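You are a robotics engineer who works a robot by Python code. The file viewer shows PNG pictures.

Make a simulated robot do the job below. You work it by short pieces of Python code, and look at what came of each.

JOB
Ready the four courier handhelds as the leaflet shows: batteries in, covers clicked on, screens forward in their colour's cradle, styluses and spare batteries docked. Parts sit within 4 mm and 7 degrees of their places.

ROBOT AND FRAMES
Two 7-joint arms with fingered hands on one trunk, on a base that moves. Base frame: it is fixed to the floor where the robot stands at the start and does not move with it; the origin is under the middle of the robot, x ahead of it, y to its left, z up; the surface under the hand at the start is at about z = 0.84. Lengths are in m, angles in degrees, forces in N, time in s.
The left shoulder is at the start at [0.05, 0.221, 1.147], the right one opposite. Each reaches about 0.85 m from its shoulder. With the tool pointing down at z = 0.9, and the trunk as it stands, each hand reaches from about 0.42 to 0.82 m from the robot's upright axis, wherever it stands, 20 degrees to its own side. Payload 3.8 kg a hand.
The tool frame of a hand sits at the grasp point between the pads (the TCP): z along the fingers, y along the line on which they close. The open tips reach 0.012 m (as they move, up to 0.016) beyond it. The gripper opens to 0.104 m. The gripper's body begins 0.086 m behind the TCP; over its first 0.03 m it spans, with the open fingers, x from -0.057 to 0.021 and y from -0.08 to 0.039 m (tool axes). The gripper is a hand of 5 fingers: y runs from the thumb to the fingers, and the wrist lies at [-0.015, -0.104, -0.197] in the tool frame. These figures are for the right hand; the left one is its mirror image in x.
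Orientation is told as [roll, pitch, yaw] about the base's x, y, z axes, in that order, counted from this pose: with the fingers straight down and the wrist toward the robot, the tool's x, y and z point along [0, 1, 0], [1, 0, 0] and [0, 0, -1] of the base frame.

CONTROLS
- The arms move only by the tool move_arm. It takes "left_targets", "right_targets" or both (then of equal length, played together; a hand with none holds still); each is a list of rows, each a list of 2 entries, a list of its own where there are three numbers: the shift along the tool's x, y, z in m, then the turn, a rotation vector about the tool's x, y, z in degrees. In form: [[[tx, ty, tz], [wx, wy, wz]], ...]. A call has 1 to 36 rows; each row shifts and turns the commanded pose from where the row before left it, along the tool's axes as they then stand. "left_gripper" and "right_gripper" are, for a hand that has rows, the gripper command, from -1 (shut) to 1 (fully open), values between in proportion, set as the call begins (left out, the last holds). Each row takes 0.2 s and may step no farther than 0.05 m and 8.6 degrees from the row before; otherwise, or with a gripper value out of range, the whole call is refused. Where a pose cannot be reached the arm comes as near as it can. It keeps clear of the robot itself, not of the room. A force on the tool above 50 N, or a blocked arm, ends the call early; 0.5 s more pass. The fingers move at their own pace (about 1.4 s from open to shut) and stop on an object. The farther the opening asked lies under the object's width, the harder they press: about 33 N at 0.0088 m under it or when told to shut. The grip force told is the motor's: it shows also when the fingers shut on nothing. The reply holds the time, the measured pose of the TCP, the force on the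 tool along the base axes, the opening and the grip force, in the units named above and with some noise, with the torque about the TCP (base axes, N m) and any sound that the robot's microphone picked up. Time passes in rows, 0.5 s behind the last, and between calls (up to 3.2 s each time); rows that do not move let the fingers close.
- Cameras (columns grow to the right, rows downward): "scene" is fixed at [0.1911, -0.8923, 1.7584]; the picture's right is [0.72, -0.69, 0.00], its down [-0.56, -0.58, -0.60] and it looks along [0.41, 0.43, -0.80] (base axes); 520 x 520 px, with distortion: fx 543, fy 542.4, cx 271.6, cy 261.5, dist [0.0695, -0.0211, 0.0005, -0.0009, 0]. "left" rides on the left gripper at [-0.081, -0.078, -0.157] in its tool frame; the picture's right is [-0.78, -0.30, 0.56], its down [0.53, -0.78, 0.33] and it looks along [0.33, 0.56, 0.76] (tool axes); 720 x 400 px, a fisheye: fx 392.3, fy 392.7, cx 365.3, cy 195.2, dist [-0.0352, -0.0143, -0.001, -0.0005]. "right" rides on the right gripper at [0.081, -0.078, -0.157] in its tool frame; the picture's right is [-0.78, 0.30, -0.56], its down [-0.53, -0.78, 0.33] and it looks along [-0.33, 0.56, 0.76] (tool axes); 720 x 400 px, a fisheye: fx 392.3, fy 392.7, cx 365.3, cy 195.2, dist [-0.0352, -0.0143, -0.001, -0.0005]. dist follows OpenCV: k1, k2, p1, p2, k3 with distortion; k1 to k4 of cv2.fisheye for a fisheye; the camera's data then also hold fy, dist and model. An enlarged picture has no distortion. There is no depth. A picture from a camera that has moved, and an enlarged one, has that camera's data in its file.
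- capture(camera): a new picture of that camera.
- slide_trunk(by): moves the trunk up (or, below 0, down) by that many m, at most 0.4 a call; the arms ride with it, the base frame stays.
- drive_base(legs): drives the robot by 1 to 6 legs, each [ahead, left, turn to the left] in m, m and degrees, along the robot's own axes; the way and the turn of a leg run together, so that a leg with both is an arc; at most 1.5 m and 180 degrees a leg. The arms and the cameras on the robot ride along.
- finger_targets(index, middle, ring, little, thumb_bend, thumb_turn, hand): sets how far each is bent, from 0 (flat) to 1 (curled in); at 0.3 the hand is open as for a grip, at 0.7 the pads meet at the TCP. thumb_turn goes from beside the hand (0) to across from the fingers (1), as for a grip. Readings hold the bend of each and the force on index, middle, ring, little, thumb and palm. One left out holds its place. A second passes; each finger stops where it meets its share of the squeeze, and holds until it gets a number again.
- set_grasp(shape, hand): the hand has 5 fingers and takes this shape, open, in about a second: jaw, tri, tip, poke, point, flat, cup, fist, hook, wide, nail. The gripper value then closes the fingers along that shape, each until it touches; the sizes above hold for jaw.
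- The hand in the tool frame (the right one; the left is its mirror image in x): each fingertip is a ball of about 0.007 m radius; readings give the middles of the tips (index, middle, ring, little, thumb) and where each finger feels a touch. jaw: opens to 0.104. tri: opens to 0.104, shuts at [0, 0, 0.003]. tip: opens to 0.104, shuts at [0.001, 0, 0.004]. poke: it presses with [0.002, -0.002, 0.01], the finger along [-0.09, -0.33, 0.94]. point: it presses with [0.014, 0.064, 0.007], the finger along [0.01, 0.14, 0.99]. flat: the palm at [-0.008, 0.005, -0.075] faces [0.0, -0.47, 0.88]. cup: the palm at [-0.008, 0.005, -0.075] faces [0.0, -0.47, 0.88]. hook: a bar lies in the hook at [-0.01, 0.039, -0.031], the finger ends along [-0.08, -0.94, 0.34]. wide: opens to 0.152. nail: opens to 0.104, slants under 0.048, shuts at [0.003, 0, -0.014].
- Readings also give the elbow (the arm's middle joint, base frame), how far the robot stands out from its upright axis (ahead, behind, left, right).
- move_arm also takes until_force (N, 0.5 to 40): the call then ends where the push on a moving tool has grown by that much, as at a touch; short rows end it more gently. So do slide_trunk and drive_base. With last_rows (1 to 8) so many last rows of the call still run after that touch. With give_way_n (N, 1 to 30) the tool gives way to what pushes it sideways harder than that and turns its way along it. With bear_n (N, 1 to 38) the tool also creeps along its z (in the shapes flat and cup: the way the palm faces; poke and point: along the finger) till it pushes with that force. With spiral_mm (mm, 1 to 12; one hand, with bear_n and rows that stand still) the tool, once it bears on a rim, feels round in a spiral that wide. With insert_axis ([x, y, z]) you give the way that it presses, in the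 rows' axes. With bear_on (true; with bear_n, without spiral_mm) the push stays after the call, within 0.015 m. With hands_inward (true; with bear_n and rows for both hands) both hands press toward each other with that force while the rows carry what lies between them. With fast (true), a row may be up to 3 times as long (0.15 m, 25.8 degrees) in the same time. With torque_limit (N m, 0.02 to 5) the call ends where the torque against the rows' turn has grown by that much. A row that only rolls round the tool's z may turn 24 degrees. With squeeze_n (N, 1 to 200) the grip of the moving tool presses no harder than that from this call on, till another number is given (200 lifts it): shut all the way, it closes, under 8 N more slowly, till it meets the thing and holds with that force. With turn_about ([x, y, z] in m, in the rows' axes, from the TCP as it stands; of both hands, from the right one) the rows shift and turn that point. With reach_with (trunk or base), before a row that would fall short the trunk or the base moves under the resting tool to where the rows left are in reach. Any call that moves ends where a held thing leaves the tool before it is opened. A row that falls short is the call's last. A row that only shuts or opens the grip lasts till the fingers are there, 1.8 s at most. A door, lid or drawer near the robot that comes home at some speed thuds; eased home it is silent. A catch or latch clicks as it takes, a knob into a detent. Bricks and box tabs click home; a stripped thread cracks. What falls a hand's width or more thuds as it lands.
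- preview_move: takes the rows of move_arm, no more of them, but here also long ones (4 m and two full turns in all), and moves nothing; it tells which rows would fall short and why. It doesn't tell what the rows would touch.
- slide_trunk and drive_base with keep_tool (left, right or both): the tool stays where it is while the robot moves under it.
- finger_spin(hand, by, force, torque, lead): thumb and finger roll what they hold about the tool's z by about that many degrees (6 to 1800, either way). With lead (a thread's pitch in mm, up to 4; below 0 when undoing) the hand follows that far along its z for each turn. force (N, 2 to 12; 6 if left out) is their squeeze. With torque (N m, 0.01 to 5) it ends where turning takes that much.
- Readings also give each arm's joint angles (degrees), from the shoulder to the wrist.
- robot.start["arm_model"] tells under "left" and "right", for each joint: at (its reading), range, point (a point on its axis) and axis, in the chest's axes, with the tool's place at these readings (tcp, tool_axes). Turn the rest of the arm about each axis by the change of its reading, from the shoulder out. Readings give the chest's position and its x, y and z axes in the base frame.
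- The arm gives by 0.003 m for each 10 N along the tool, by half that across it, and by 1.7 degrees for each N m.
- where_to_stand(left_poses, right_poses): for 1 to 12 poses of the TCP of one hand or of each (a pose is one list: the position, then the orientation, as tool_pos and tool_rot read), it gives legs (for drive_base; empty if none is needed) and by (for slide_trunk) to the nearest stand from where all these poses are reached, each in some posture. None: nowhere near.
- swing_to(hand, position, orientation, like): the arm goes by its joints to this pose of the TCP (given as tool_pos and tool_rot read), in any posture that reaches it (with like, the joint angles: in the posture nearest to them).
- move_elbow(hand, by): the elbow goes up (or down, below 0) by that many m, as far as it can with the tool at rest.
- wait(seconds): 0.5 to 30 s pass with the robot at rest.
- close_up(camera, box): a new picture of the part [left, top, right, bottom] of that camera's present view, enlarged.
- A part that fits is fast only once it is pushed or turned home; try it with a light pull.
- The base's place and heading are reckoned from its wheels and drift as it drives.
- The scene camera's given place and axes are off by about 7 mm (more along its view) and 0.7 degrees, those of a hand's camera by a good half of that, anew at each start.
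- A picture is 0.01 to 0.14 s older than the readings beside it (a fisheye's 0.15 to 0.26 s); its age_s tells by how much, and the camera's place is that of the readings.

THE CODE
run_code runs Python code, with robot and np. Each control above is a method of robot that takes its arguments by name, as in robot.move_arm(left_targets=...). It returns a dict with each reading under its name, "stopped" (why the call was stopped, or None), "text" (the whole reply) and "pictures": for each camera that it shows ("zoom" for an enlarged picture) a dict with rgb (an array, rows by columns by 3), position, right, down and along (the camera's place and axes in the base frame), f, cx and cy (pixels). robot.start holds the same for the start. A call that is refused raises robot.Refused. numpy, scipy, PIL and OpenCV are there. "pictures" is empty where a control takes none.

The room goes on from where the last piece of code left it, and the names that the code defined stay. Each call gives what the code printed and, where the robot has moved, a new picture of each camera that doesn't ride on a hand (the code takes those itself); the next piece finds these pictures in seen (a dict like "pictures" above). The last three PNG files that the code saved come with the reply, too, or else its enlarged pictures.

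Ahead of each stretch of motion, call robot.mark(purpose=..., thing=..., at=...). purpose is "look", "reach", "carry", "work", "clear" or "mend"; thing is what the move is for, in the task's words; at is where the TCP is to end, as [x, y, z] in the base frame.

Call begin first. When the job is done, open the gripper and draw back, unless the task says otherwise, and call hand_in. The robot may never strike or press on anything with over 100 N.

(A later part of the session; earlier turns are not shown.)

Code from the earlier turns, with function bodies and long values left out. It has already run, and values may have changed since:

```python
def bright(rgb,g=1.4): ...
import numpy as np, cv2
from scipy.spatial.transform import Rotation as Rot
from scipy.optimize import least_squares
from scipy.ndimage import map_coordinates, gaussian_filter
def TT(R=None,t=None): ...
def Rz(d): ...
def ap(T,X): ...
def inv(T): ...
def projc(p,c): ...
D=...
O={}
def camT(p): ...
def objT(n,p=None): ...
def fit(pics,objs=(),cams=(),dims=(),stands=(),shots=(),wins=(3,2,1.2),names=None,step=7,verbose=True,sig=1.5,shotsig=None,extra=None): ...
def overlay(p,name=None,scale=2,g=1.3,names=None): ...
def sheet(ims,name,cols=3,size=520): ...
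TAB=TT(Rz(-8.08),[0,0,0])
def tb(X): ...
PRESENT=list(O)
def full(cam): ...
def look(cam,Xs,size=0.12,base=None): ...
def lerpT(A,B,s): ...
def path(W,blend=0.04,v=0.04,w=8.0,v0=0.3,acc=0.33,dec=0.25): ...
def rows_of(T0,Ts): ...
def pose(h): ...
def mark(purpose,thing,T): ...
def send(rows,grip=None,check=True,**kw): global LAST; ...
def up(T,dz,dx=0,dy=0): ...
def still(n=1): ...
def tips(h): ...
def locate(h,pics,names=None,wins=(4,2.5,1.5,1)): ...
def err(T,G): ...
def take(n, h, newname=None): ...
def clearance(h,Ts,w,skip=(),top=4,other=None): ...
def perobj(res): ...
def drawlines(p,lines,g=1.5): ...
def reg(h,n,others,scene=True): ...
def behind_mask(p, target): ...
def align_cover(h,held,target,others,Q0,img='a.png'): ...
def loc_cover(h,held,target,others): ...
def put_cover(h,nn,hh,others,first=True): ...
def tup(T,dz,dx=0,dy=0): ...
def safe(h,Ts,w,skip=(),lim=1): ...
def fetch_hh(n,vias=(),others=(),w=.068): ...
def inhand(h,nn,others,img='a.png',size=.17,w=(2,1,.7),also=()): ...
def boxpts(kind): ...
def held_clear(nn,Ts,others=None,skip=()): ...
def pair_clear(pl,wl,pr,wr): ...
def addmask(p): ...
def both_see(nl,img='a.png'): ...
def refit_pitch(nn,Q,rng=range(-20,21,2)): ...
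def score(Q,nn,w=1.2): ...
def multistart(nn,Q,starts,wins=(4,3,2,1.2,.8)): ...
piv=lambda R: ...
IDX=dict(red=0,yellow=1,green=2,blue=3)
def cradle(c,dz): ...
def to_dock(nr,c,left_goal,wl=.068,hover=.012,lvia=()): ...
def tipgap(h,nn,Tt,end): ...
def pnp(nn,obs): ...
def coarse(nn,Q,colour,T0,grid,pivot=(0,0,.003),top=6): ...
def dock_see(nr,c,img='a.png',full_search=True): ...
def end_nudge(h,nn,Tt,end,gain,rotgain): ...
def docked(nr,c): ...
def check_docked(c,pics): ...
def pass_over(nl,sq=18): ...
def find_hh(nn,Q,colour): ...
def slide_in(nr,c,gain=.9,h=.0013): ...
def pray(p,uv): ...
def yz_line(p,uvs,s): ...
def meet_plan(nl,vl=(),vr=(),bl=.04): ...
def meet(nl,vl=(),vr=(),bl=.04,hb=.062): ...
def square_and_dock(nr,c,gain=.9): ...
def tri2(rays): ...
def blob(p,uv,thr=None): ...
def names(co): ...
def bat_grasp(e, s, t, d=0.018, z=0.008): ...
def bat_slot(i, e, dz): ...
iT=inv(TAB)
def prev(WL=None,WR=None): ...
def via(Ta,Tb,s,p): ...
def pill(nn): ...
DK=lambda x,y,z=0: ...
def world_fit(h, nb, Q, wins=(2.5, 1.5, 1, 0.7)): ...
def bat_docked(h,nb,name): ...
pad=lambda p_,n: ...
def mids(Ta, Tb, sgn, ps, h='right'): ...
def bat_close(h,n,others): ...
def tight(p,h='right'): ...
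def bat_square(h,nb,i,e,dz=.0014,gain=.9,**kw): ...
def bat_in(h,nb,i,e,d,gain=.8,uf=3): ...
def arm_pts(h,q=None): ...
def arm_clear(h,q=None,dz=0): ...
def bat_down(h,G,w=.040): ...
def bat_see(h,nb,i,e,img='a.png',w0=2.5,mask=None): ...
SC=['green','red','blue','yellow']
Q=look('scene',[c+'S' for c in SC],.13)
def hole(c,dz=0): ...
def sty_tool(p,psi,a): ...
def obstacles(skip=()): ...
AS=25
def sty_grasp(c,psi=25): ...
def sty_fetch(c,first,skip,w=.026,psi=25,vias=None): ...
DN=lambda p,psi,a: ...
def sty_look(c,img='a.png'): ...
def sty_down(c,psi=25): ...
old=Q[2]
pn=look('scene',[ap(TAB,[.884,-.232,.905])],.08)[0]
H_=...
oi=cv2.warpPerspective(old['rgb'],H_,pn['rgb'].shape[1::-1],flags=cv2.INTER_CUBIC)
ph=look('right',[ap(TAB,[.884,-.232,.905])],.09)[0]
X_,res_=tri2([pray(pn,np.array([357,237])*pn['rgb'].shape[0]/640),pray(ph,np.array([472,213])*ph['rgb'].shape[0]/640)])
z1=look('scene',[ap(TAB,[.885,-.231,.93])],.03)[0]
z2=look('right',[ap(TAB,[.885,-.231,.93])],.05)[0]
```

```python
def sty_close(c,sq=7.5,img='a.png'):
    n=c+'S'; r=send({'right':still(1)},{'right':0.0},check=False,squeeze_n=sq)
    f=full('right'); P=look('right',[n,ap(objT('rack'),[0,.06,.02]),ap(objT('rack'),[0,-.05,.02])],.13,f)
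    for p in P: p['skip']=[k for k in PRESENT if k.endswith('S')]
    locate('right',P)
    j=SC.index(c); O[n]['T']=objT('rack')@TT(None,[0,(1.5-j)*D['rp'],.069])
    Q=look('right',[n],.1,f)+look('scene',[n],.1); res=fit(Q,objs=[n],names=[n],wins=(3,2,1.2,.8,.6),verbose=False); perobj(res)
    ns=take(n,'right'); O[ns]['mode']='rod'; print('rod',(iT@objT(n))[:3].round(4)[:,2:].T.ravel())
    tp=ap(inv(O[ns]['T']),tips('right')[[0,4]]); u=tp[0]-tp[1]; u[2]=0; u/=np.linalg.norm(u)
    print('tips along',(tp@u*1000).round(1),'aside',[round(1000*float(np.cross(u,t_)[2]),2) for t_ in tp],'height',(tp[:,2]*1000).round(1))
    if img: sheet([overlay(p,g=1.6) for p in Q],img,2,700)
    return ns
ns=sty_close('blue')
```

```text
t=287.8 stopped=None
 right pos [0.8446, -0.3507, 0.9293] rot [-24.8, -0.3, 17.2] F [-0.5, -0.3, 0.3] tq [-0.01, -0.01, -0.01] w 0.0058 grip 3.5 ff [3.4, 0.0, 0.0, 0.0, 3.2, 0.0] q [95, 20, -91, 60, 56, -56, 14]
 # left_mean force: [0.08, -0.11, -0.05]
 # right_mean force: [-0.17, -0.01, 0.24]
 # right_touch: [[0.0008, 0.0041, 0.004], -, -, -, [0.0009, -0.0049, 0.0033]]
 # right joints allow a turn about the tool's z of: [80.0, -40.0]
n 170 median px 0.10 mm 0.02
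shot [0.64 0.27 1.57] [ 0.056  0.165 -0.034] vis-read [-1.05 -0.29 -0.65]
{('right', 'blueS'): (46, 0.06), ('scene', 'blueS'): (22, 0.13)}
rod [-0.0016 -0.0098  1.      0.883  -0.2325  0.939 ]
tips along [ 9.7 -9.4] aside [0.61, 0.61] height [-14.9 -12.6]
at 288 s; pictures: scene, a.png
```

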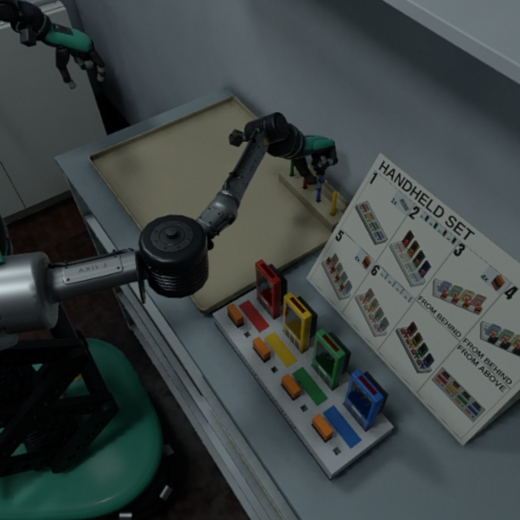

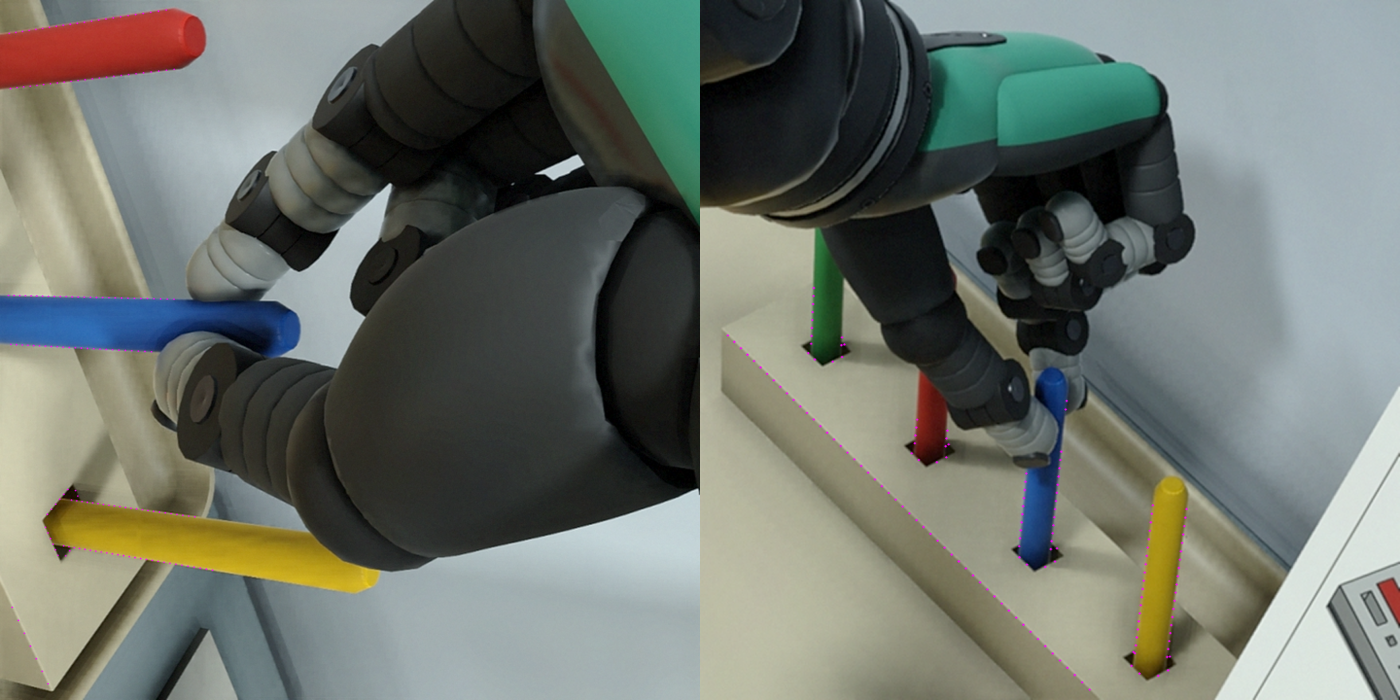

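```python
D['sL']=.095
def sty_goal(ns,c,dz,psi=None,gain=1.0,rotgain=1.0):
    T0=pose('right'); Tw=T0@O[ns]['T']; ax=Tw[:3,2]; rv_=np.cross(ax,[0,0,1.])
    R_=Rot.from_rotvec(rv_*rotgain).as_matrix()@T0[:3,:3]
    if psi is not None:
        yv=TAB[:3,:3].T@R_[:,1]; R_=Rz(psi-np.degrees(np.arctan2(yv[1],yv[0])))[:3,:3]@R_
    ft=ap(O[ns]['T'],[0,0,-D['sL']]); f0=ap(T0,ft); f1=hole(c,dz); f1[:2]=f0[:2]+gain*(f1[:2]-f0[:2])
    return TT(R_,f1-R_@ft)
def sty_gap(ns,c):
    Tw=pose('right')@O[ns]['T']; Di=TAB[:3,:3].T; d=Di@(ap(Tw,[0,0,-D['sL']])-hole(c))*1000; a=np.degrees((Di@Tw[:3,2])[:2]); print('foot off mm',d.round(2),'lean',a.round(2)); return d,a
def sty_see(ns,c,img='a.png',w0=3):
    y=(1.5-IDX[c])*D['dp']+D['ssy']; fl=full('right')
    Pl=look('right',[DK(-.03,y),DK(0,y+.08,.02),DK(0,y-.04,.02)],.14,fl)
    for p in Pl: p['skip']=[n for n in p['objs'] if n!='dock' and (not n.endswith('D') or n[0]=='s')]
    locate('right',Pl,wins=(5,3,2,1.2,.8)); T1=O[ns]['T'].copy()
    m=ap(pose('right')@O[ns]['T'],[0,0,-.055]); Q=look('right',[m],.11,fl)+look('scene',[m],.1)
    for ws in((w0,2,1.5,1,.7),(1,.7,.5)):
        res=fit(Q,objs=[ns],names=[ns],wins=ws,verbose=False)
    perobj(res); d,a=sty_gap(ns,c)
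    if img:
        ims=[]
        for p in Q:
            im=overlay(p,g=1.6); s=im.shape[0]/p['rgb'].shape[0]; uv=projc(p,ap(inv(camT(p))@pose('right')@O[ns]['T'],[[0,0,-D['sL']],[0,0,0]]))
            for u in uv: cv2.circle(im,tuple(int(v) for v in (u+.5)*s),3,(0,255,255),-1)
            ims.append(im)
        sheet(ims,img,2,800)
    return d,a
def sty_carry(ns,c,psi=80):
    TR=pose('right'); Gh=sty_goal(ns,c,.010,psi); zc=Gh[2,3]+.036
    v1=lerpT(TR,Gh,.35); v1[:3,3]=ap(TAB,[.70,min(-.2,tb(TR[:3,3])[1]-.05) if tb(TR[:3,3])[1]>-.22 else -.265,zc]); v2=lerpT(TR,Gh,.9); v2[:3,3]=ap(TAB,[.562,-.345,zc])
    pr=path([TR,up(TR,.052),v1,v2,up(Gh,.036),Gh],blend=[.016,.06,.045,.012],w=7.5,v=.04)
    c1=clearance('right',pr[2:],.012); c2=held_clear(ns,pr[4:],('left',[pose('left')]*len(pr[4:]),.05)); print(len(pr),c1,c2,[round((T_[2,3]-TR[2,3])*1000) for T_ in pr[:6]],[round(np.linalg.norm(T_[:2,3]-TR[:2,3])*1000,1) for T_ in pr[:6]])
    return TR,Gh,pr,min(c1.values())>8 and min(c2.values())>5
TR,Gh,pr,ok=sty_carry(ns,'blue')
print(robot.preview_move(right_targets=rows_of(TR,pr+[up(Gh,-.04)]))['text'].split('\n')[0])
```

```text
22 {'blueD': 33.5, 'redD': 36.3, 'yellowD': 46.4, 'greenD': 47.4} {'dock': 10.0, 's3D': 16.2, 's0D': 18.3, 's1D': 18.3} [12, 37, 56, 63, 69, 75] [np.float64(0.0), np.float64(0.0), np.float64(27.3), np.float64(66.3), np.float64(105.3), np.float64(144.3)]
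every row is in reach
at 288 s; pictures: scene
```

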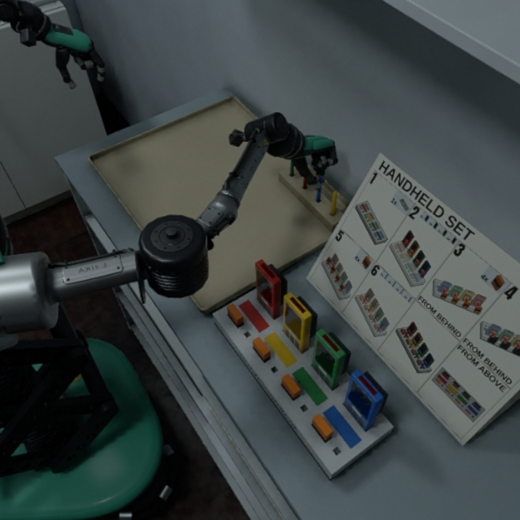

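```python
def sty_carry(ns,c,psi=80):
    TR=pose('right'); Gh=sty_goal(ns,c,.009,psi); zc=Gh[2,3]+.038; y0=tb(TR[:3,3])[1]
    v1=lerpT(TR,Gh,.35); v1[:3,3]=ap(TAB,[.70,min(-.225,y0-.02) if y0>-.25 else -.28,zc]); v2=lerpT(TR,Gh,.9); v2[:3,3]=ap(TAB,[.56,-.335,zc])
    pr=[up(TR,z_) for z_ in(.004,.012,.023,.036)]+path([up(TR,.036),up(TR,.066),v1,v2,up(Gh,.038),Gh],blend=[.02,.06,.045,.014],w=7.5,v=.036)
    c1=clearance('right',pr[2:],.012); c2=held_clear(ns,pr[4:],('left',[pose('left')]*len(pr[4:]),.05)); print(len(pr),c1,c2,[round((T_[2,3]-TR[2,3])*1000) for T_ in pr[:8]],[round(float(np.linalg.norm(T_[:2,3]-TR[:2,3])*1000),1) for T_ in pr[:8]])
    assert min(c1.values())>8 and min(c2.values())>5
    tx=robot.preview_move(right_targets=rows_of(TR,pr+[up(Gh,-.04)]))['text'].split('\n')[0]; assert 'every row' in tx,tx
    mark('carry','%s stylus into the dock'%c,up(Gh,-.037))
    return send({'right':rows_of(TR,pr)+still(2)},check=False)
r=sty_carry(ns,'blue')
d,a=sty_see(ns,'blue')
```

```text
28 {'redS': 29.3, 'wall': 32.1, 'blueD': 32.9, 'yellowS': 34.5} {'dock': 9.0, 's3D': 16.2, 's0D': 19.3, 's1D': 19.3} [4, 12, 23, 36, 47, 65, 70, 73] [0.0, 0.0, 0.0, 0.0, 0.0, 9.8, 43.0, 78.0]
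t=293.9 stopped=None
 right pos [0.4587, -0.754, 0.9774] rot [-25.3, 0.3, 71.8] F [-0.7, 0.2, 0.4] tq [-0.03, -0.03, 0.03] w 0.0051 grip 3.9 ff [2.8, 0.0, 0.1, 0.0, 2.7, 0.1] q [98, 93, -87, 68, 132, -84, -118]
 # left_mean force: [0.25, -0.14, -0.22]
 # right_mean force: [0.15, -0.04, -0.5]
 # right_touch: [[0.0001, 0.0024, 0.0054], -, -, -, [-0.0002, -0.0045, 0.0044]]
 # right joints allow a turn about the tool's z of: [90.0, -70.0]
n 941 median px 0.28 mm 0.07
shot [-0.76 -1.27 -0.6 ] [-0.001 -0.118  0.033] vis-read [-0.71  2.3  -1.13]
{('right', 'blueSh'): (87, 0.06)}
foot off mm [-0.9  -0.72 11.2 ] lean [-1.5   2.14]
at 294 s; pictures: scene, a.png
```

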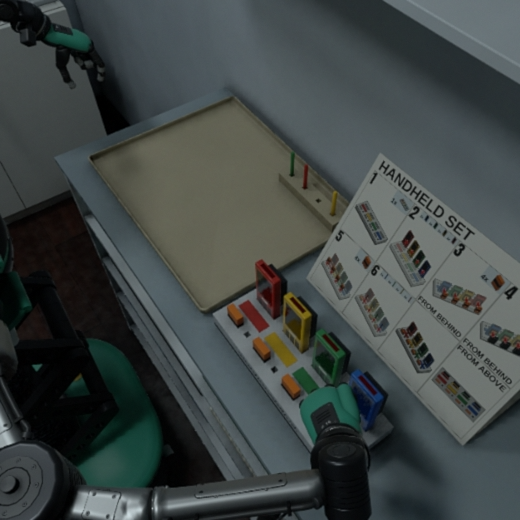

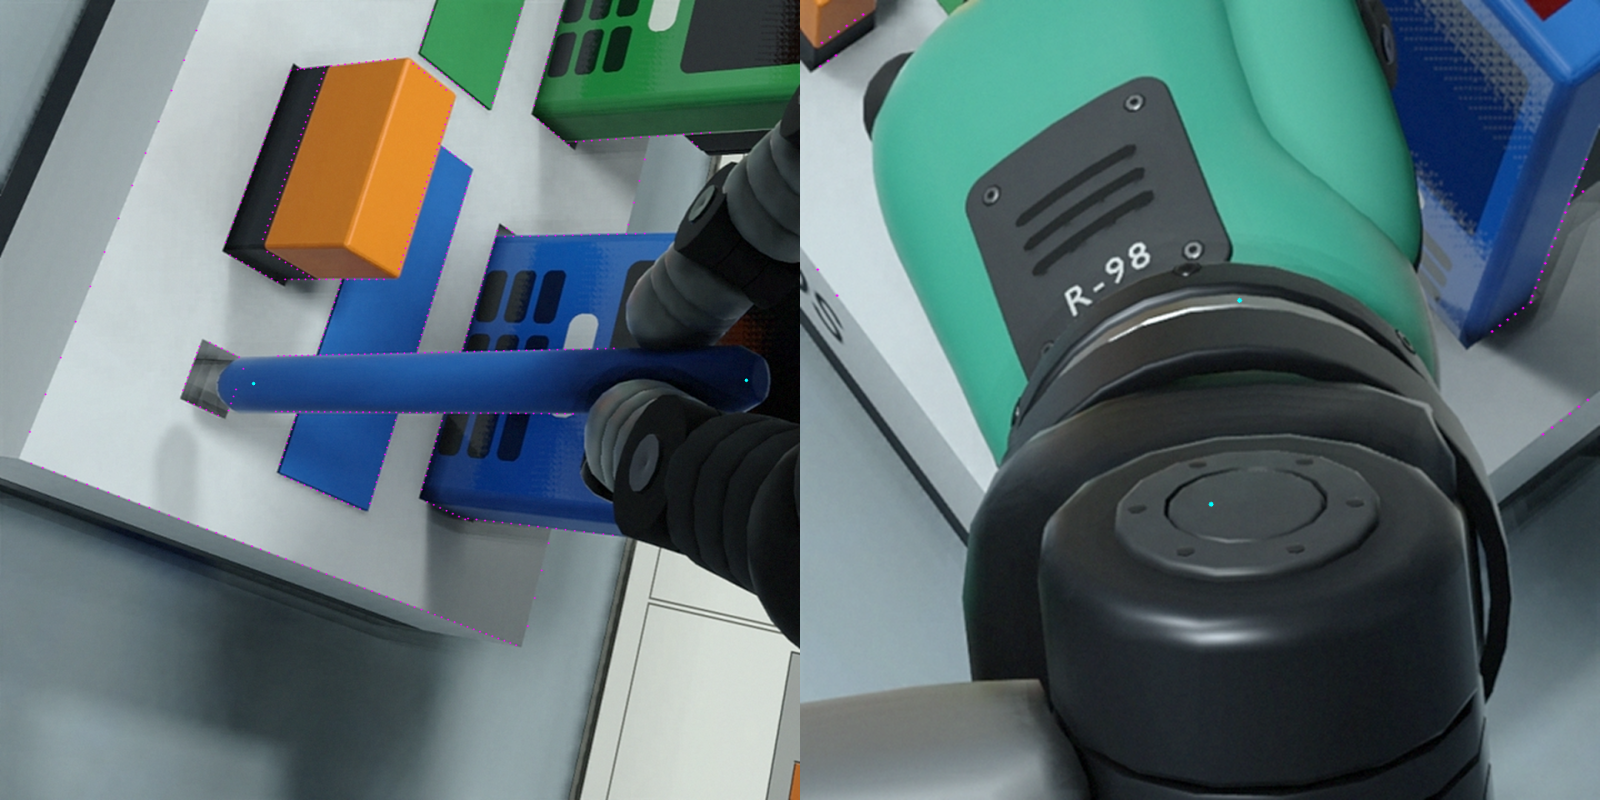

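```python
RGB={'blue':(0,.35,1),'green':(.1,1,.35),'red':(1,.15,.1),'yellow':(1,.8,0)}
D['sL']=.0947; RE=.003
def rod_ends(p,Tw,show=None):
    # where the rod's outline ends along its axis in the picture: the steepest colour change near each end
    C=inv(camT(p))@Tw; a_,b_=projc(p,ap(C,[[0,0,-D['sL']],[0,0,0]])); u=(b_-a_)/np.linalg.norm(b_-a_); nrm=np.array([-u[1],u[0]]); im=gaussian_filter(p['rgb'].astype(float),(.8,.8,0)); out=[]
    ppm=np.linalg.norm(b_-a_)/D['sL']/1000
    for e0,sg in((a_,-1),(b_,1)):
        t=np.arange(-7*ppm,11*ppm,.25); prof=np.mean([[map_coordinates(im[:,:,k],(e0+sg*np.outer(t,u)+o*nrm).T[::-1],order=1) for k in range(3)] for o in(-2,0,2)],0).T
        ch=prof/(prof.sum(1,keepdims=True)+15); ref=ch[:8].mean(0); dist_=np.linalg.norm(ch-ref,axis=1); out.append((e0,sg,t,prof,dist_))
    return u,out
fl=full('right'); m=ap(pose('right')@O[ns]['T'],[0,0,-.047]); p=look('right',[m],.125,fl)[0]
u,out=rod_ends(p,pose('right')@O[ns]['T'])
import matplotlib
```

```text
Traceback (most recent call last):
  File "code174", line 13, in <module>
    import matplotlib
ModuleNotFoundError: No module named 'matplotlib'
at 294 s; pictures: 1540_zoom.png
```

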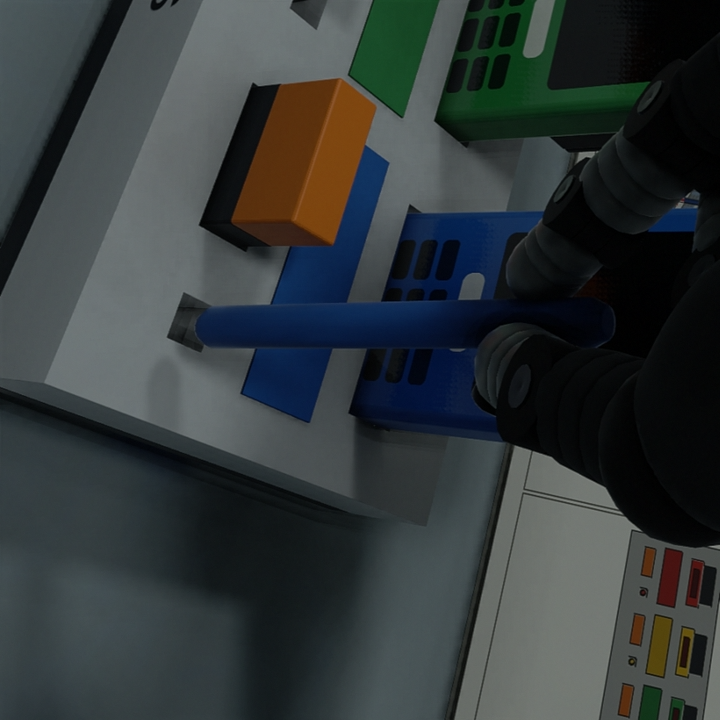

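```python
Tw=pose('right')@O[ns]['T']
pe=[look('right',[ap(Tw,[0,0,z_])],.03,fl)[0] for z_ in(-.097,0)]
ims=[]
for p in pe:
    im=cv2.resize(bright(p['rgb'],2.2),(800,800),interpolation=cv2.INTER_CUBIC)
    for k in range(0,800,100): cv2.line(im,(k,0),(k,12),(255,255,0),1); cv2.line(im,(0,k),(12,k),(255,255,0),1)
    ims.append(im)
sheet(ims,'a.png',2,800); print([(p['f'],p['rgb'].shape) for p in pe])
```

```text
[(2430.7, (720, 720, 3)), (2672.6, (720, 720, 3))]
at 294 s; pictures: a.png
```

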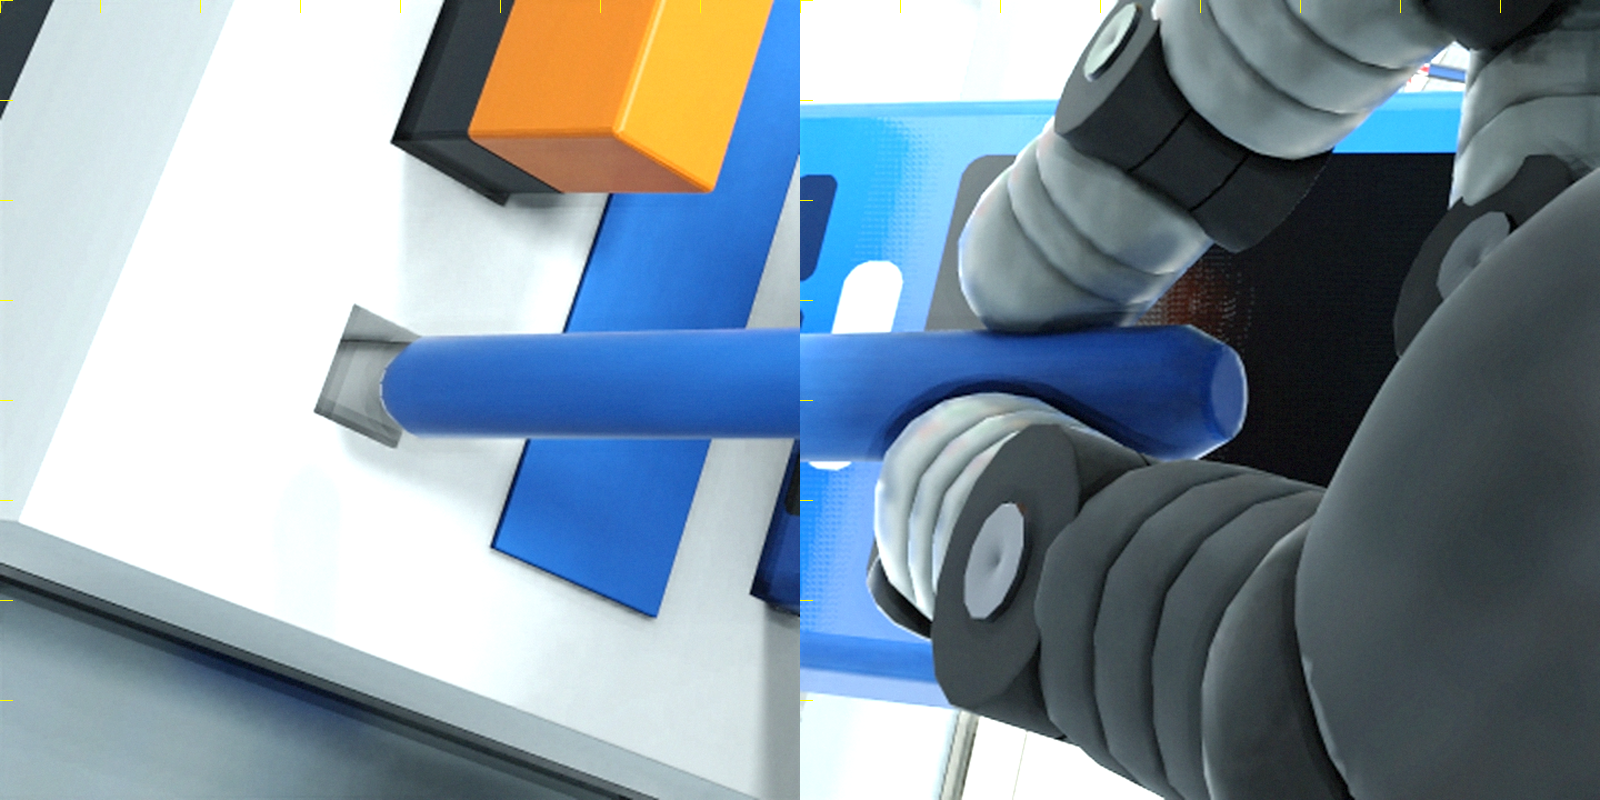

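```python
def rod_edges(p,Tw,z0=-.088,z1=-.028,win=1.0):
    C=inv(camT(p))@Tw; im=gaussian_filter(p['rgb'].astype(float),(1,1,0)); rays=[]
    for z_ in np.arange(z0,z1,.002):
        X=ap(C,[0,0,z_]); nv=np.cross(C[:3,2],X); nv/=np.linalg.norm(nv)
        for sg in(1,-1):
            e0,e1=projc(p,np.array([X+sg*D['sr']*nv,X+sg*(D['sr']+.001)*nv])); t=np.linspace(-win,win,61); uv=e0+np.outer(t,e1-e0)
            if uv.min()<2 or uv.max()>im.shape[0]-3: continue
            pf=np.stack([map_coordinates(im[:,:,k],uv.T[::-1],order=1) for k in range(3)],1); g=np.linalg.norm(np.gradient(pf,axis=0),axis=1); k=g.argmax()
            if 3<k<57 and g[k]>.7:
                w=np.clip(g[k-3:k+4]-.5*g[k],0,None); rays.append((z_,sg,pray(p,(uv[k-3:k+4]*w[:,None]).sum(0)/w.sum())))
    return rays
def rod_solve(ns,pics,ends,sL=.0004):
    Th=pose('right'); Tw=Th@O[ns]['T']; ed=[e for p in pics for e in rod_edges(p,Tw)]; mid=ap(Th,tips('right')[[0,4]].mean(0))
    def unpack(x): ax=Tw[:3,2]+Tw[:3,0]*x[3]/100+Tw[:3,1]*x[4]/100; ax/=np.linalg.norm(ax); return Tw[:3,3]+x[:3]/1000,ax,D['sr']+x[5]/1000,D['sL']+x[6]/1000
    def f(x,parts=False):
        Tp,ax,r_,L=unpack(x); re=[]
        for z_,sg,(o,dv) in ed:
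            nv=np.cross(ax,dv); nv/=np.linalg.norm(nv); re.append((abs(np.dot(Tp-o,nv))-r_)/.00006)
        ee=[]
        for kind,(o,dv) in ends:
            X=Tp if kind=='top' else Tp-L*ax; v=o-X; v-=ax*np.dot(v,ax); v/=np.linalg.norm(v); X=X+(RE if kind=='foot' else -RE)*v
            dv=dv/np.linalg.norm(dv); w=np.cross(dv,np.cross(ax,dv)); ee.append(np.dot(X-o,w/np.linalg.norm(w))/.00015)
        pp=np.cross(mid-Tp,ax)/.0008; pri=[x[5]/.06,x[6]/1000/sL]
        if parts: return np.median(np.abs(re)).round(2),len(re),np.round(ee,2),np.round(pp*.8,2),round(r_*1000,3),round(L*1000,2)
        return np.r_[np.array(re)*.5,ee,pp,pri]
    s=least_squares(f,np.zeros(7),loss='soft_l1'); print(f(s.x,True)); Tp,ax,r_,L=unpack(s.x)
    R_=Rot.from_rotvec(np.cross(Tw[:3,2],ax)).as_matrix()@Tw[:3,:3]; O[ns]['T']=inv(Th)@TT(R_,Tp-(L-D['sL'])*ax)
pm=look('right',[ap(Tw,[0,0,-.058])],.085,fl)[0]
ends=[('foot',pray(pe[0],np.array([382.5,388])*.9-.05)),('top',pray(pe[1],np.array([446,389])*.9-.05))]
T_old=O[ns]['T'].copy()
for sL in(.003,.0004):
    O[ns]['T']=T_old.copy(); rod_solve(ns,[pm],ends,sL); sty_gap(ns,'blue'); print('pinch below top',ap(inv(O[ns]['T']),tips('right')[[0,4]]).round(4))
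```

```text
(np.float64(0.92), 60, array([ 0.08, -0.06]), array([ 0.74, -0.21,  0.03]), np.float64(4.466), np.float64(103.35))
foot off mm [ 0.13 -0.49  4.79] lean [-2.26  1.78]
pinch below top [[ 0.0093  0.005  -0.0075]
 [-0.008  -0.0042 -0.0072]]
(np.float64(1.1), 60, array([ 0.19, -0.14]), array([ 0.7 , -0.13, -0.03]), np.float64(4.387), np.float64(94.84))
foot off mm [-6.49 -2.57 12.86] lean [2.35 3.5 ]
pinch below top [[ 0.0093  0.005  -0.0151]
 [-0.0081 -0.0042 -0.0155]]
at 294 s; pictures: 1543_zoom.png
```

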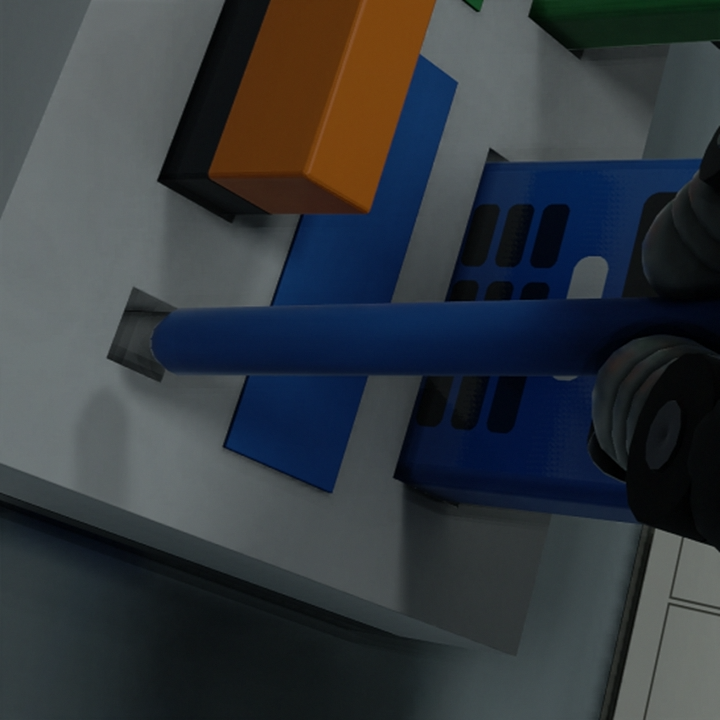

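```python
im=gaussian_filter(pm['rgb'].astype(float).mean(2),1.5); pts=[]
for v in range(405,470,8):
    row=im[v,60:150]; g=np.gradient(row); l=g[:45].argmin(); r_=45+g[45:].argmax(); o,dv=pray(pm,(60+(l+r_)/2,v)); z0=hole('blue')[2]; pts.append(o+dv*(z0-o[2])/dv[2])
pts=np.array(pts); print(((pts-hole('blue'))@TAB[:3,:3]*1000).round(1)[:,:2])
Tw=pose('right')@O[ns]['T']; F_=ap(Tw,[0,0,-D['sL']]); pc=F_-Tw[:3,2]*(F_[2]-z0)/Tw[2,2]; print('axis meets the top at',((pc-hole('blue'))@TAB[:3,:3]*1000).round(1))
c0=pts.mean(0); dv=np.linalg.svd(pts-c0)[2][0]; print('off the shadow line by mm',np.linalg.norm(np.cross(pc-c0,dv))*1000, 'hole off it',np.linalg.norm(np.cross(hole('blue')-c0,dv))*1000)
```

```text
[[ -2.9 -11.2]
 [ -2.2 -12.1]
 [ -2.2 -13.2]
 [ -1.9 -14.3]
 [ -1.5 -15.2]
 [ -1.2 -16.3]
 [ -0.6 -17.2]
 [ -0.1 -18.2]
 [  0.6 -19.1]]
axis meets the top at [-7.  -3.4  0. ]
off the shadow line by mm 0.950547630168168 hole off it 6.814395340438768
at 294 s; pictures: none, as the robot has not moved
```

```python
def rod_end(p,Tw,kind,win=3.5):
    o=camT(p)[:3,3]; ax=Tw[:3,2]; sg=-1 if kind=='foot' else 1; X=ap(Tw,[0,0,-D['sL'] if kind=='foot' else 0]); v=o-X; v-=ax*np.dot(v,ax); v/=np.linalg.norm(v); X=X-sg*RE*v
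    e0,e1=projc(p,ap(inv(camT(p)),np.array([X,X+sg*.001*ax]))); u=e1-e0; nr_=np.array([-u[1],u[0]])/np.linalg.norm(u); t=np.arange(-win,win,.04); im=gaussian_filter(p['rgb'].astype(float),(1,1,0))
    pf=np.mean([np.stack([map_coordinates(im[:,:,k],(e0+np.outer(t,u)+o_*nr_).T[::-1],order=1) for k in range(3)],1) for o_ in(-4,-2,0,2,4)],0)
    ch=pf/(pf.sum(1,keepdims=True)+10)*pf.sum(1).mean(); g=np.linalg.norm(np.gradient(ch,axis=0),axis=1); k=g.argmax(); return e0+t[k]*u,t[k]
def sty_see(ns,c,img='a.png',win=3.5):
    y=(1.5-IDX[c])*D['dp']+D['ssy']; fl=full('right')
    Pl=look('right',[DK(-.03,y),DK(0,y+.08,.02),DK(0,y-.04,.02)],.14,fl)
    for p in Pl: p['skip']=[n for n in p['objs'] if n!='dock' and (not n.endswith('D') or n[0]=='s')]
    locate('right',Pl,wins=(5,3,2,1.2,.8))
    Tw=pose('right')@O[ns]['T']; pm=look('right',[ap(Tw,[0,0,-.047])],.125,fl)[0]; ps=look('scene',[ap(Tw,[0,0,-.06])],.1)[0]
    fit([pm],objs=[ns],names=[ns],wins=(win,2,1.2,.8),verbose=False)
    for w_ in(win+2,1.5):
        Tw=pose('right')@O[ns]['T']; en=[(k,)+rod_end(pm,Tw,k,w_ if k=='foot' else min(w_,2.5)) for k in('foot','top')]
        rod_solve(ns,[pm],[(k,pray(pm,uv)) for k,uv,t in en],.0002)
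    d,a=sty_gap(ns,c); print('pinch under top',ap(inv(O[ns]['T']),tips('right')[[0,4]])[:,2].round(4))
    if img:
        ims=[overlay(p,g=1.7) for p in(pm,ps)]
        for k,uv,t in en: cv2.circle(ims[0],tuple(int(v) for v in (uv+.5)*ims[0].shape[0]/720),3,(0,255,255),-1)
        sheet(ims,img,2,800)
    return d,a,pm
T0=pose('right'); G=sty_goal(ns,'blue',.0025,None,.92,.9)
r=send({'right':rows_of(T0,[lerpT(T0,G,.35),lerpT(T0,G,.8),G])+still(2)},check=False)
d,a,pm=sty_see(ns,'blue')
```

```text
t=295.1 stopped=None
 right pos [0.4614, -0.7563, 0.9658] rot [-26.9, -3.3, 72.1] F [-0.3, -0.5, -0.6] tq [0.01, 0.01, 0.01] w 0.0051 grip 3.3 ff [2.8, 0.0, 0.0, 0.1, 2.7, 0.0] q [96, 92, -88, 64, 137, -84, -123]
 # left_mean force: [0.14, 0.24, 0.17]
 # right_mean force: [-0.2, -0.01, 0.03]
 # right_touch: [[-0.0003, 0.0029, 0.005], -, -, -, [0.0001, -0.0049, 0.0043]]
 # right joints allow a turn about the tool's z of: [130.0, -70.0]
n 936 median px 0.28 mm 0.07
shot [ 0.37 -0.91 -0.82] [ 0.005 -0.073 -0.035] vis-read [-0.89  1.37  0.34]
(np.float64(1.45), 60, array([ 0.03, -0.02]), array([ 0.52,  0.09, -0.  ]), np.float64(4.347), np.float64(94.71))
(np.float64(1.74), 59, array([ 0.12, -0.09]), array([ 0.56, -0.05, -0.  ]), np.float64(4.349), np.float64(94.72))
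foot off mm [-0.72 -1.06  2.71] lean [0.47 0.61]
pinch under top [-0.0153 -0.0159]
at 295 s; pictures: scene, a.png
```

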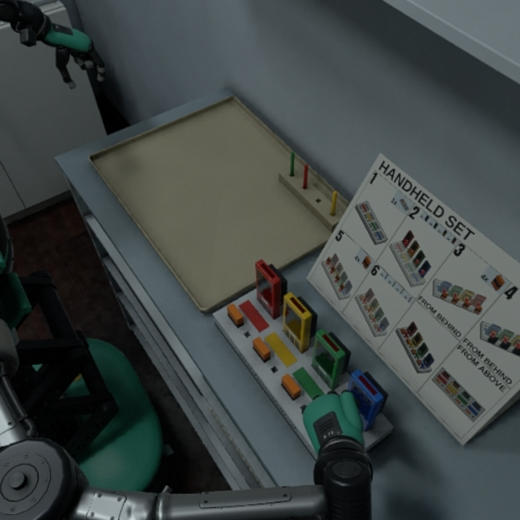

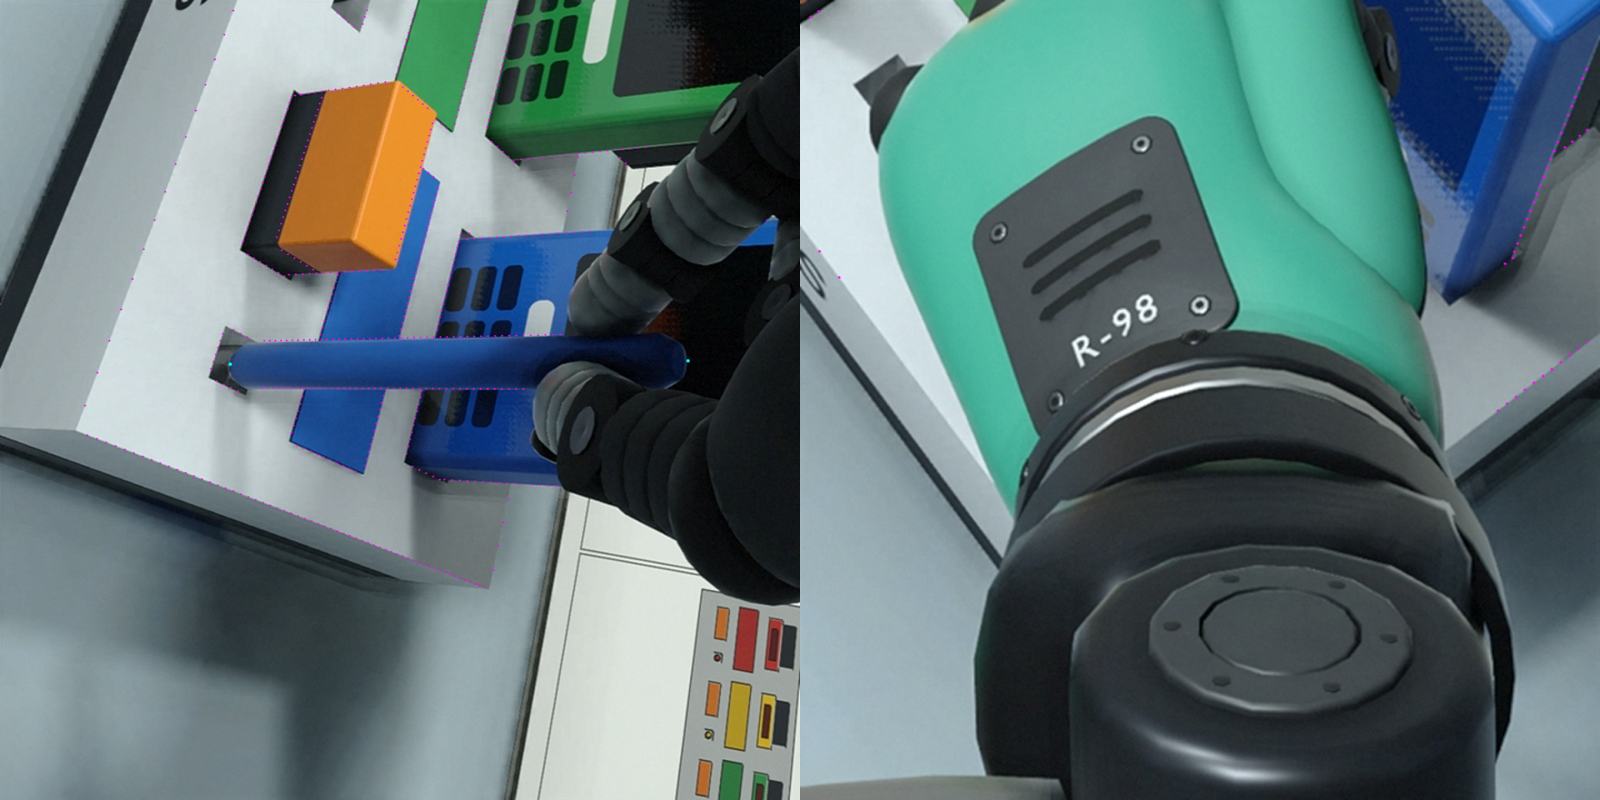

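```python
def sty_in(ns,c,dx,dy,h):
    T0=pose('right'); G=tup(T0,-max(0,h-2)/1000,dx/1000,dy/1000); mark('carry','%s stylus into the dock'%c,up(G,-.03))
    r=send({'right':rows_of(T0,[G]+[up(G,-d_) for d_ in(.002,.005,.009,.014,.019,.024,.028,.030,.032)])+still(1)},until_force=2)
    fl=full('right'); y=(1.5-IDX[c])*D['dp']+D['ssy']
    Pl=look('right',[DK(-.03,y),DK(0,y+.08,.02),DK(0,y-.04,.02)],.14,fl)
    for p in Pl: p['skip']=[n for n in p['objs'] if n!='dock' and (not n.endswith('D') or n[0]=='s')]
    locate('right',Pl,wins=(5,3,2,1.2,.8)); Tw=pose('right')@O[ns]['T']; pm=look('right',[ap(Tw,[0,0,-.035])],.11,fl)[0]; uv,t=rod_end(pm,Tw,'top',4)
    sty_gap(ns,c); print('top slid up by mm',round(t,2)); im=overlay(pm,g=1.7); cv2.circle(im,tuple(int(v) for v in (uv+.5)*im.shape[0]/720),3,(0,255,255),-1); sheet([im],'a.png',1,800)
    return r
r=sty_in(ns,'blue',.3,.9,d[2])
```

```text
t=297.7 stopped=stopped in row 11 (right hand): the force on the tool changed by as much as was asked; the commanded pose now lies on the row's line, as far along as the tool got
 right pos [0.4602, -0.7554, 0.9358] rot [-26.9, -3.0, 71.8] F [-1.2, 1.1, -0.2] tq [0.0, 0.0, 0.02] w 0.0020 grip 4.7 ff [2.7, 0.0, 0.0, 0.0, 2.8, 0.0] q [93, 92, -91, 64, 140, -80, -126]
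 # right_touch: [[-0.0006, 0.0021, 0.0059], -, -, -, [-0.0028, -0.0053, 0.0047]]
 # right joints allow a turn about the tool's z of: [120.0, -70.0]
 # stopped in row 11 (right hand): the force on the tool changed by as much as was asked; the commanded pose now lies on the row's line, as far along as the tool got
n 806 median px 0.37 mm 0.09
shot [ 0.72 -0.72  0.23] [ 0.043 -0.155 -0.13 ] vis-read [ 0.18  0.94 -1.09]
foot off mm [ -1.11  -0.64 -28.71] lean [0.6  0.64]
top slid up by mm 2.96
at 298 s; pictures: scene, a.png
```

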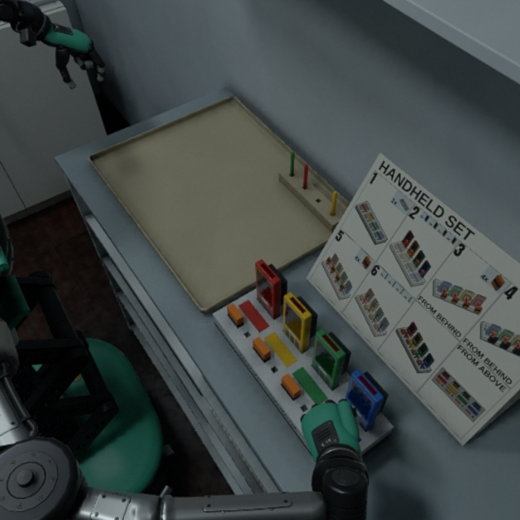

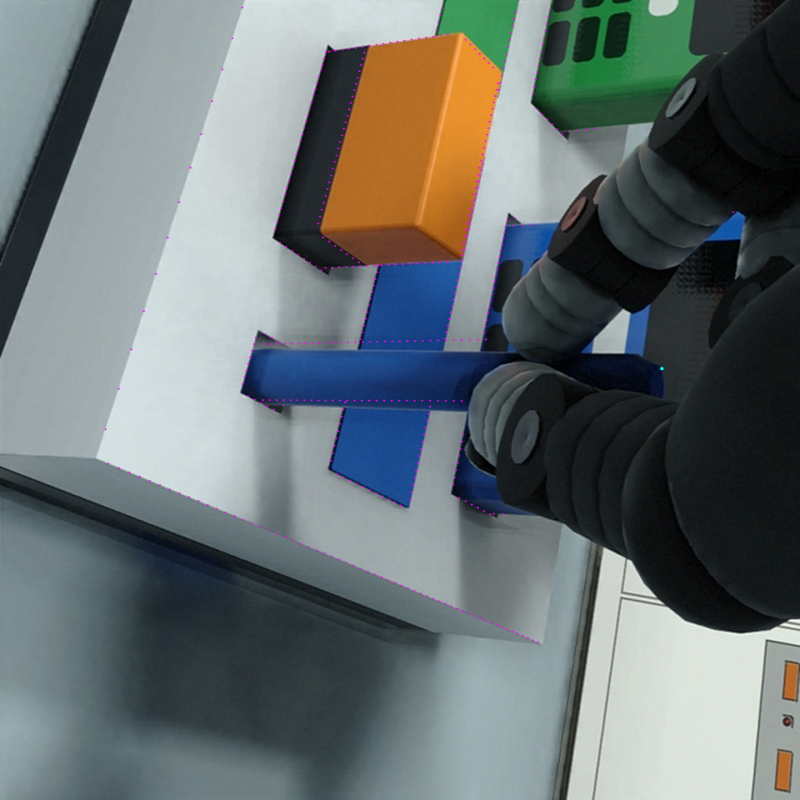

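```python
def sty_docked(ns,c):
    O[c+'T']=dict(kind='sty',mode='rod',T=TT(None,hole(c,D['sL']-.028))); PRESENT.remove(ns); PRESENT.append(c+'T')
def sty_next(c,prev_c,w=.03):
    TR=pose('right'); G=sty_grasp(c); p0=tb(TR[:3,3]); p1=tb(G[:3,3]); zt=1.03
    top=up(TR,zt-TR[2,3]); v=lerpT(TR,G,.5); v[:3,3]=ap(TAB,[.70,max(-.33,(p0[1]+p1[1])/2+.04),zt])
    pr=[TR,up(TR,.006)]+path([up(TR,.006),top,v,up(G,.055),up(G,.024)],blend=[.045,.08,.02],w=7.8,v=.04)
    c1=clearance('right',pr[:4],w,[prev_c+'T']); c2=clearance('right',pr[4:],w); print(len(pr),c1,c2); assert min(c1.values())>6 and min(c2.values())>10
    Gd=sty_tool(hole(c,.054),80,AS)
    tx=robot.preview_move(right_targets=rows_of(TR,pr+[G,up(G,.06),DN([.70,-.26,1.01],45,AS),DN([.56,-.345,1.01],75,AS),up(Gd,.07),Gd]))['text'].split('\n')[0]; assert 'every row' in tx,tx
    mark('reach','%s stylus'%c,G)
    r=send({'right':rows_of(TR,pr)+still(2)},{'right':w},check=False)
    P,Qs=sty_look(c,img=None); print(err(pose('right'),sty_grasp(c)))
    sheet([overlay(p,g=1.6) for p in P[:1]+Qs+look('scene',[ap(objT(prev_c+'T'),[0,0,-.03])],.12)],'a.png',3,620)
sty_docked(ns,'blue')
for c in('green','red','yellow'): O[c+'S']['T']=objT('rack')@TT(None,[0,(1.5-SC.index(c))*D['rp'],.069])
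sty_next('green','blue')
```

```text
24 {'s3D': 17.3, 'blueD': 21.2, 'dock': 42.5, 'greenD': 59.2} {'greenS': 13.4, 'yellowD': 21.1, 'greenD': 21.8, 'redD': 29.4}
t=304.4 stopped=None
 right pos [0.8583, -0.2521, 0.9574] rot [-25.0, -0.4, 17.3] F [0.7, -0.8, -0.2] tq [0.0, 0.01, 0.01] w 0.0290 grip 0.1 ff [0.0, 0.1, 0.0, 0.1, 0.0, 0.0] q [97, 5, -89, 49, 54, -61, 16]
 # left_mean force: [-0.14, -0.01, 0.07]
 # right_mean force: [-0.44, -0.5, -0.23]
 # right joints allow a turn about the tool's z of: [50.0, -30.0]
n 255 median px 0.19 mm 0.05
shot [ 0.41  0.16 -0.68] [0.03  0.148 0.016] vis-read [ 0.7  -0.62 -0.56]
{('right', 'greenS'): (122, 0.06), ('right', 'redS'): (182, 0.07), ('right', 'yellowS'): (86, 0.05), ('scene', 'greenS'): (32, 0.11), ('scene', 'redS'): (34, 0.08)}
greenS [-0.0015 -0.0001  1.      0.8843 -0.1321  0.939 ]
redS [-0.0007 -0.0009  1.      0.8842 -0.1822  0.939 ]
yellowS [-0.0102  0.0129  0.9999  0.8839 -0.2825  0.939 ]
(array([ 1.16, -1.19, 27.65]), array([-0.14, -0.49,  0.19]))
at 304 s; pictures: scene, a.png
```

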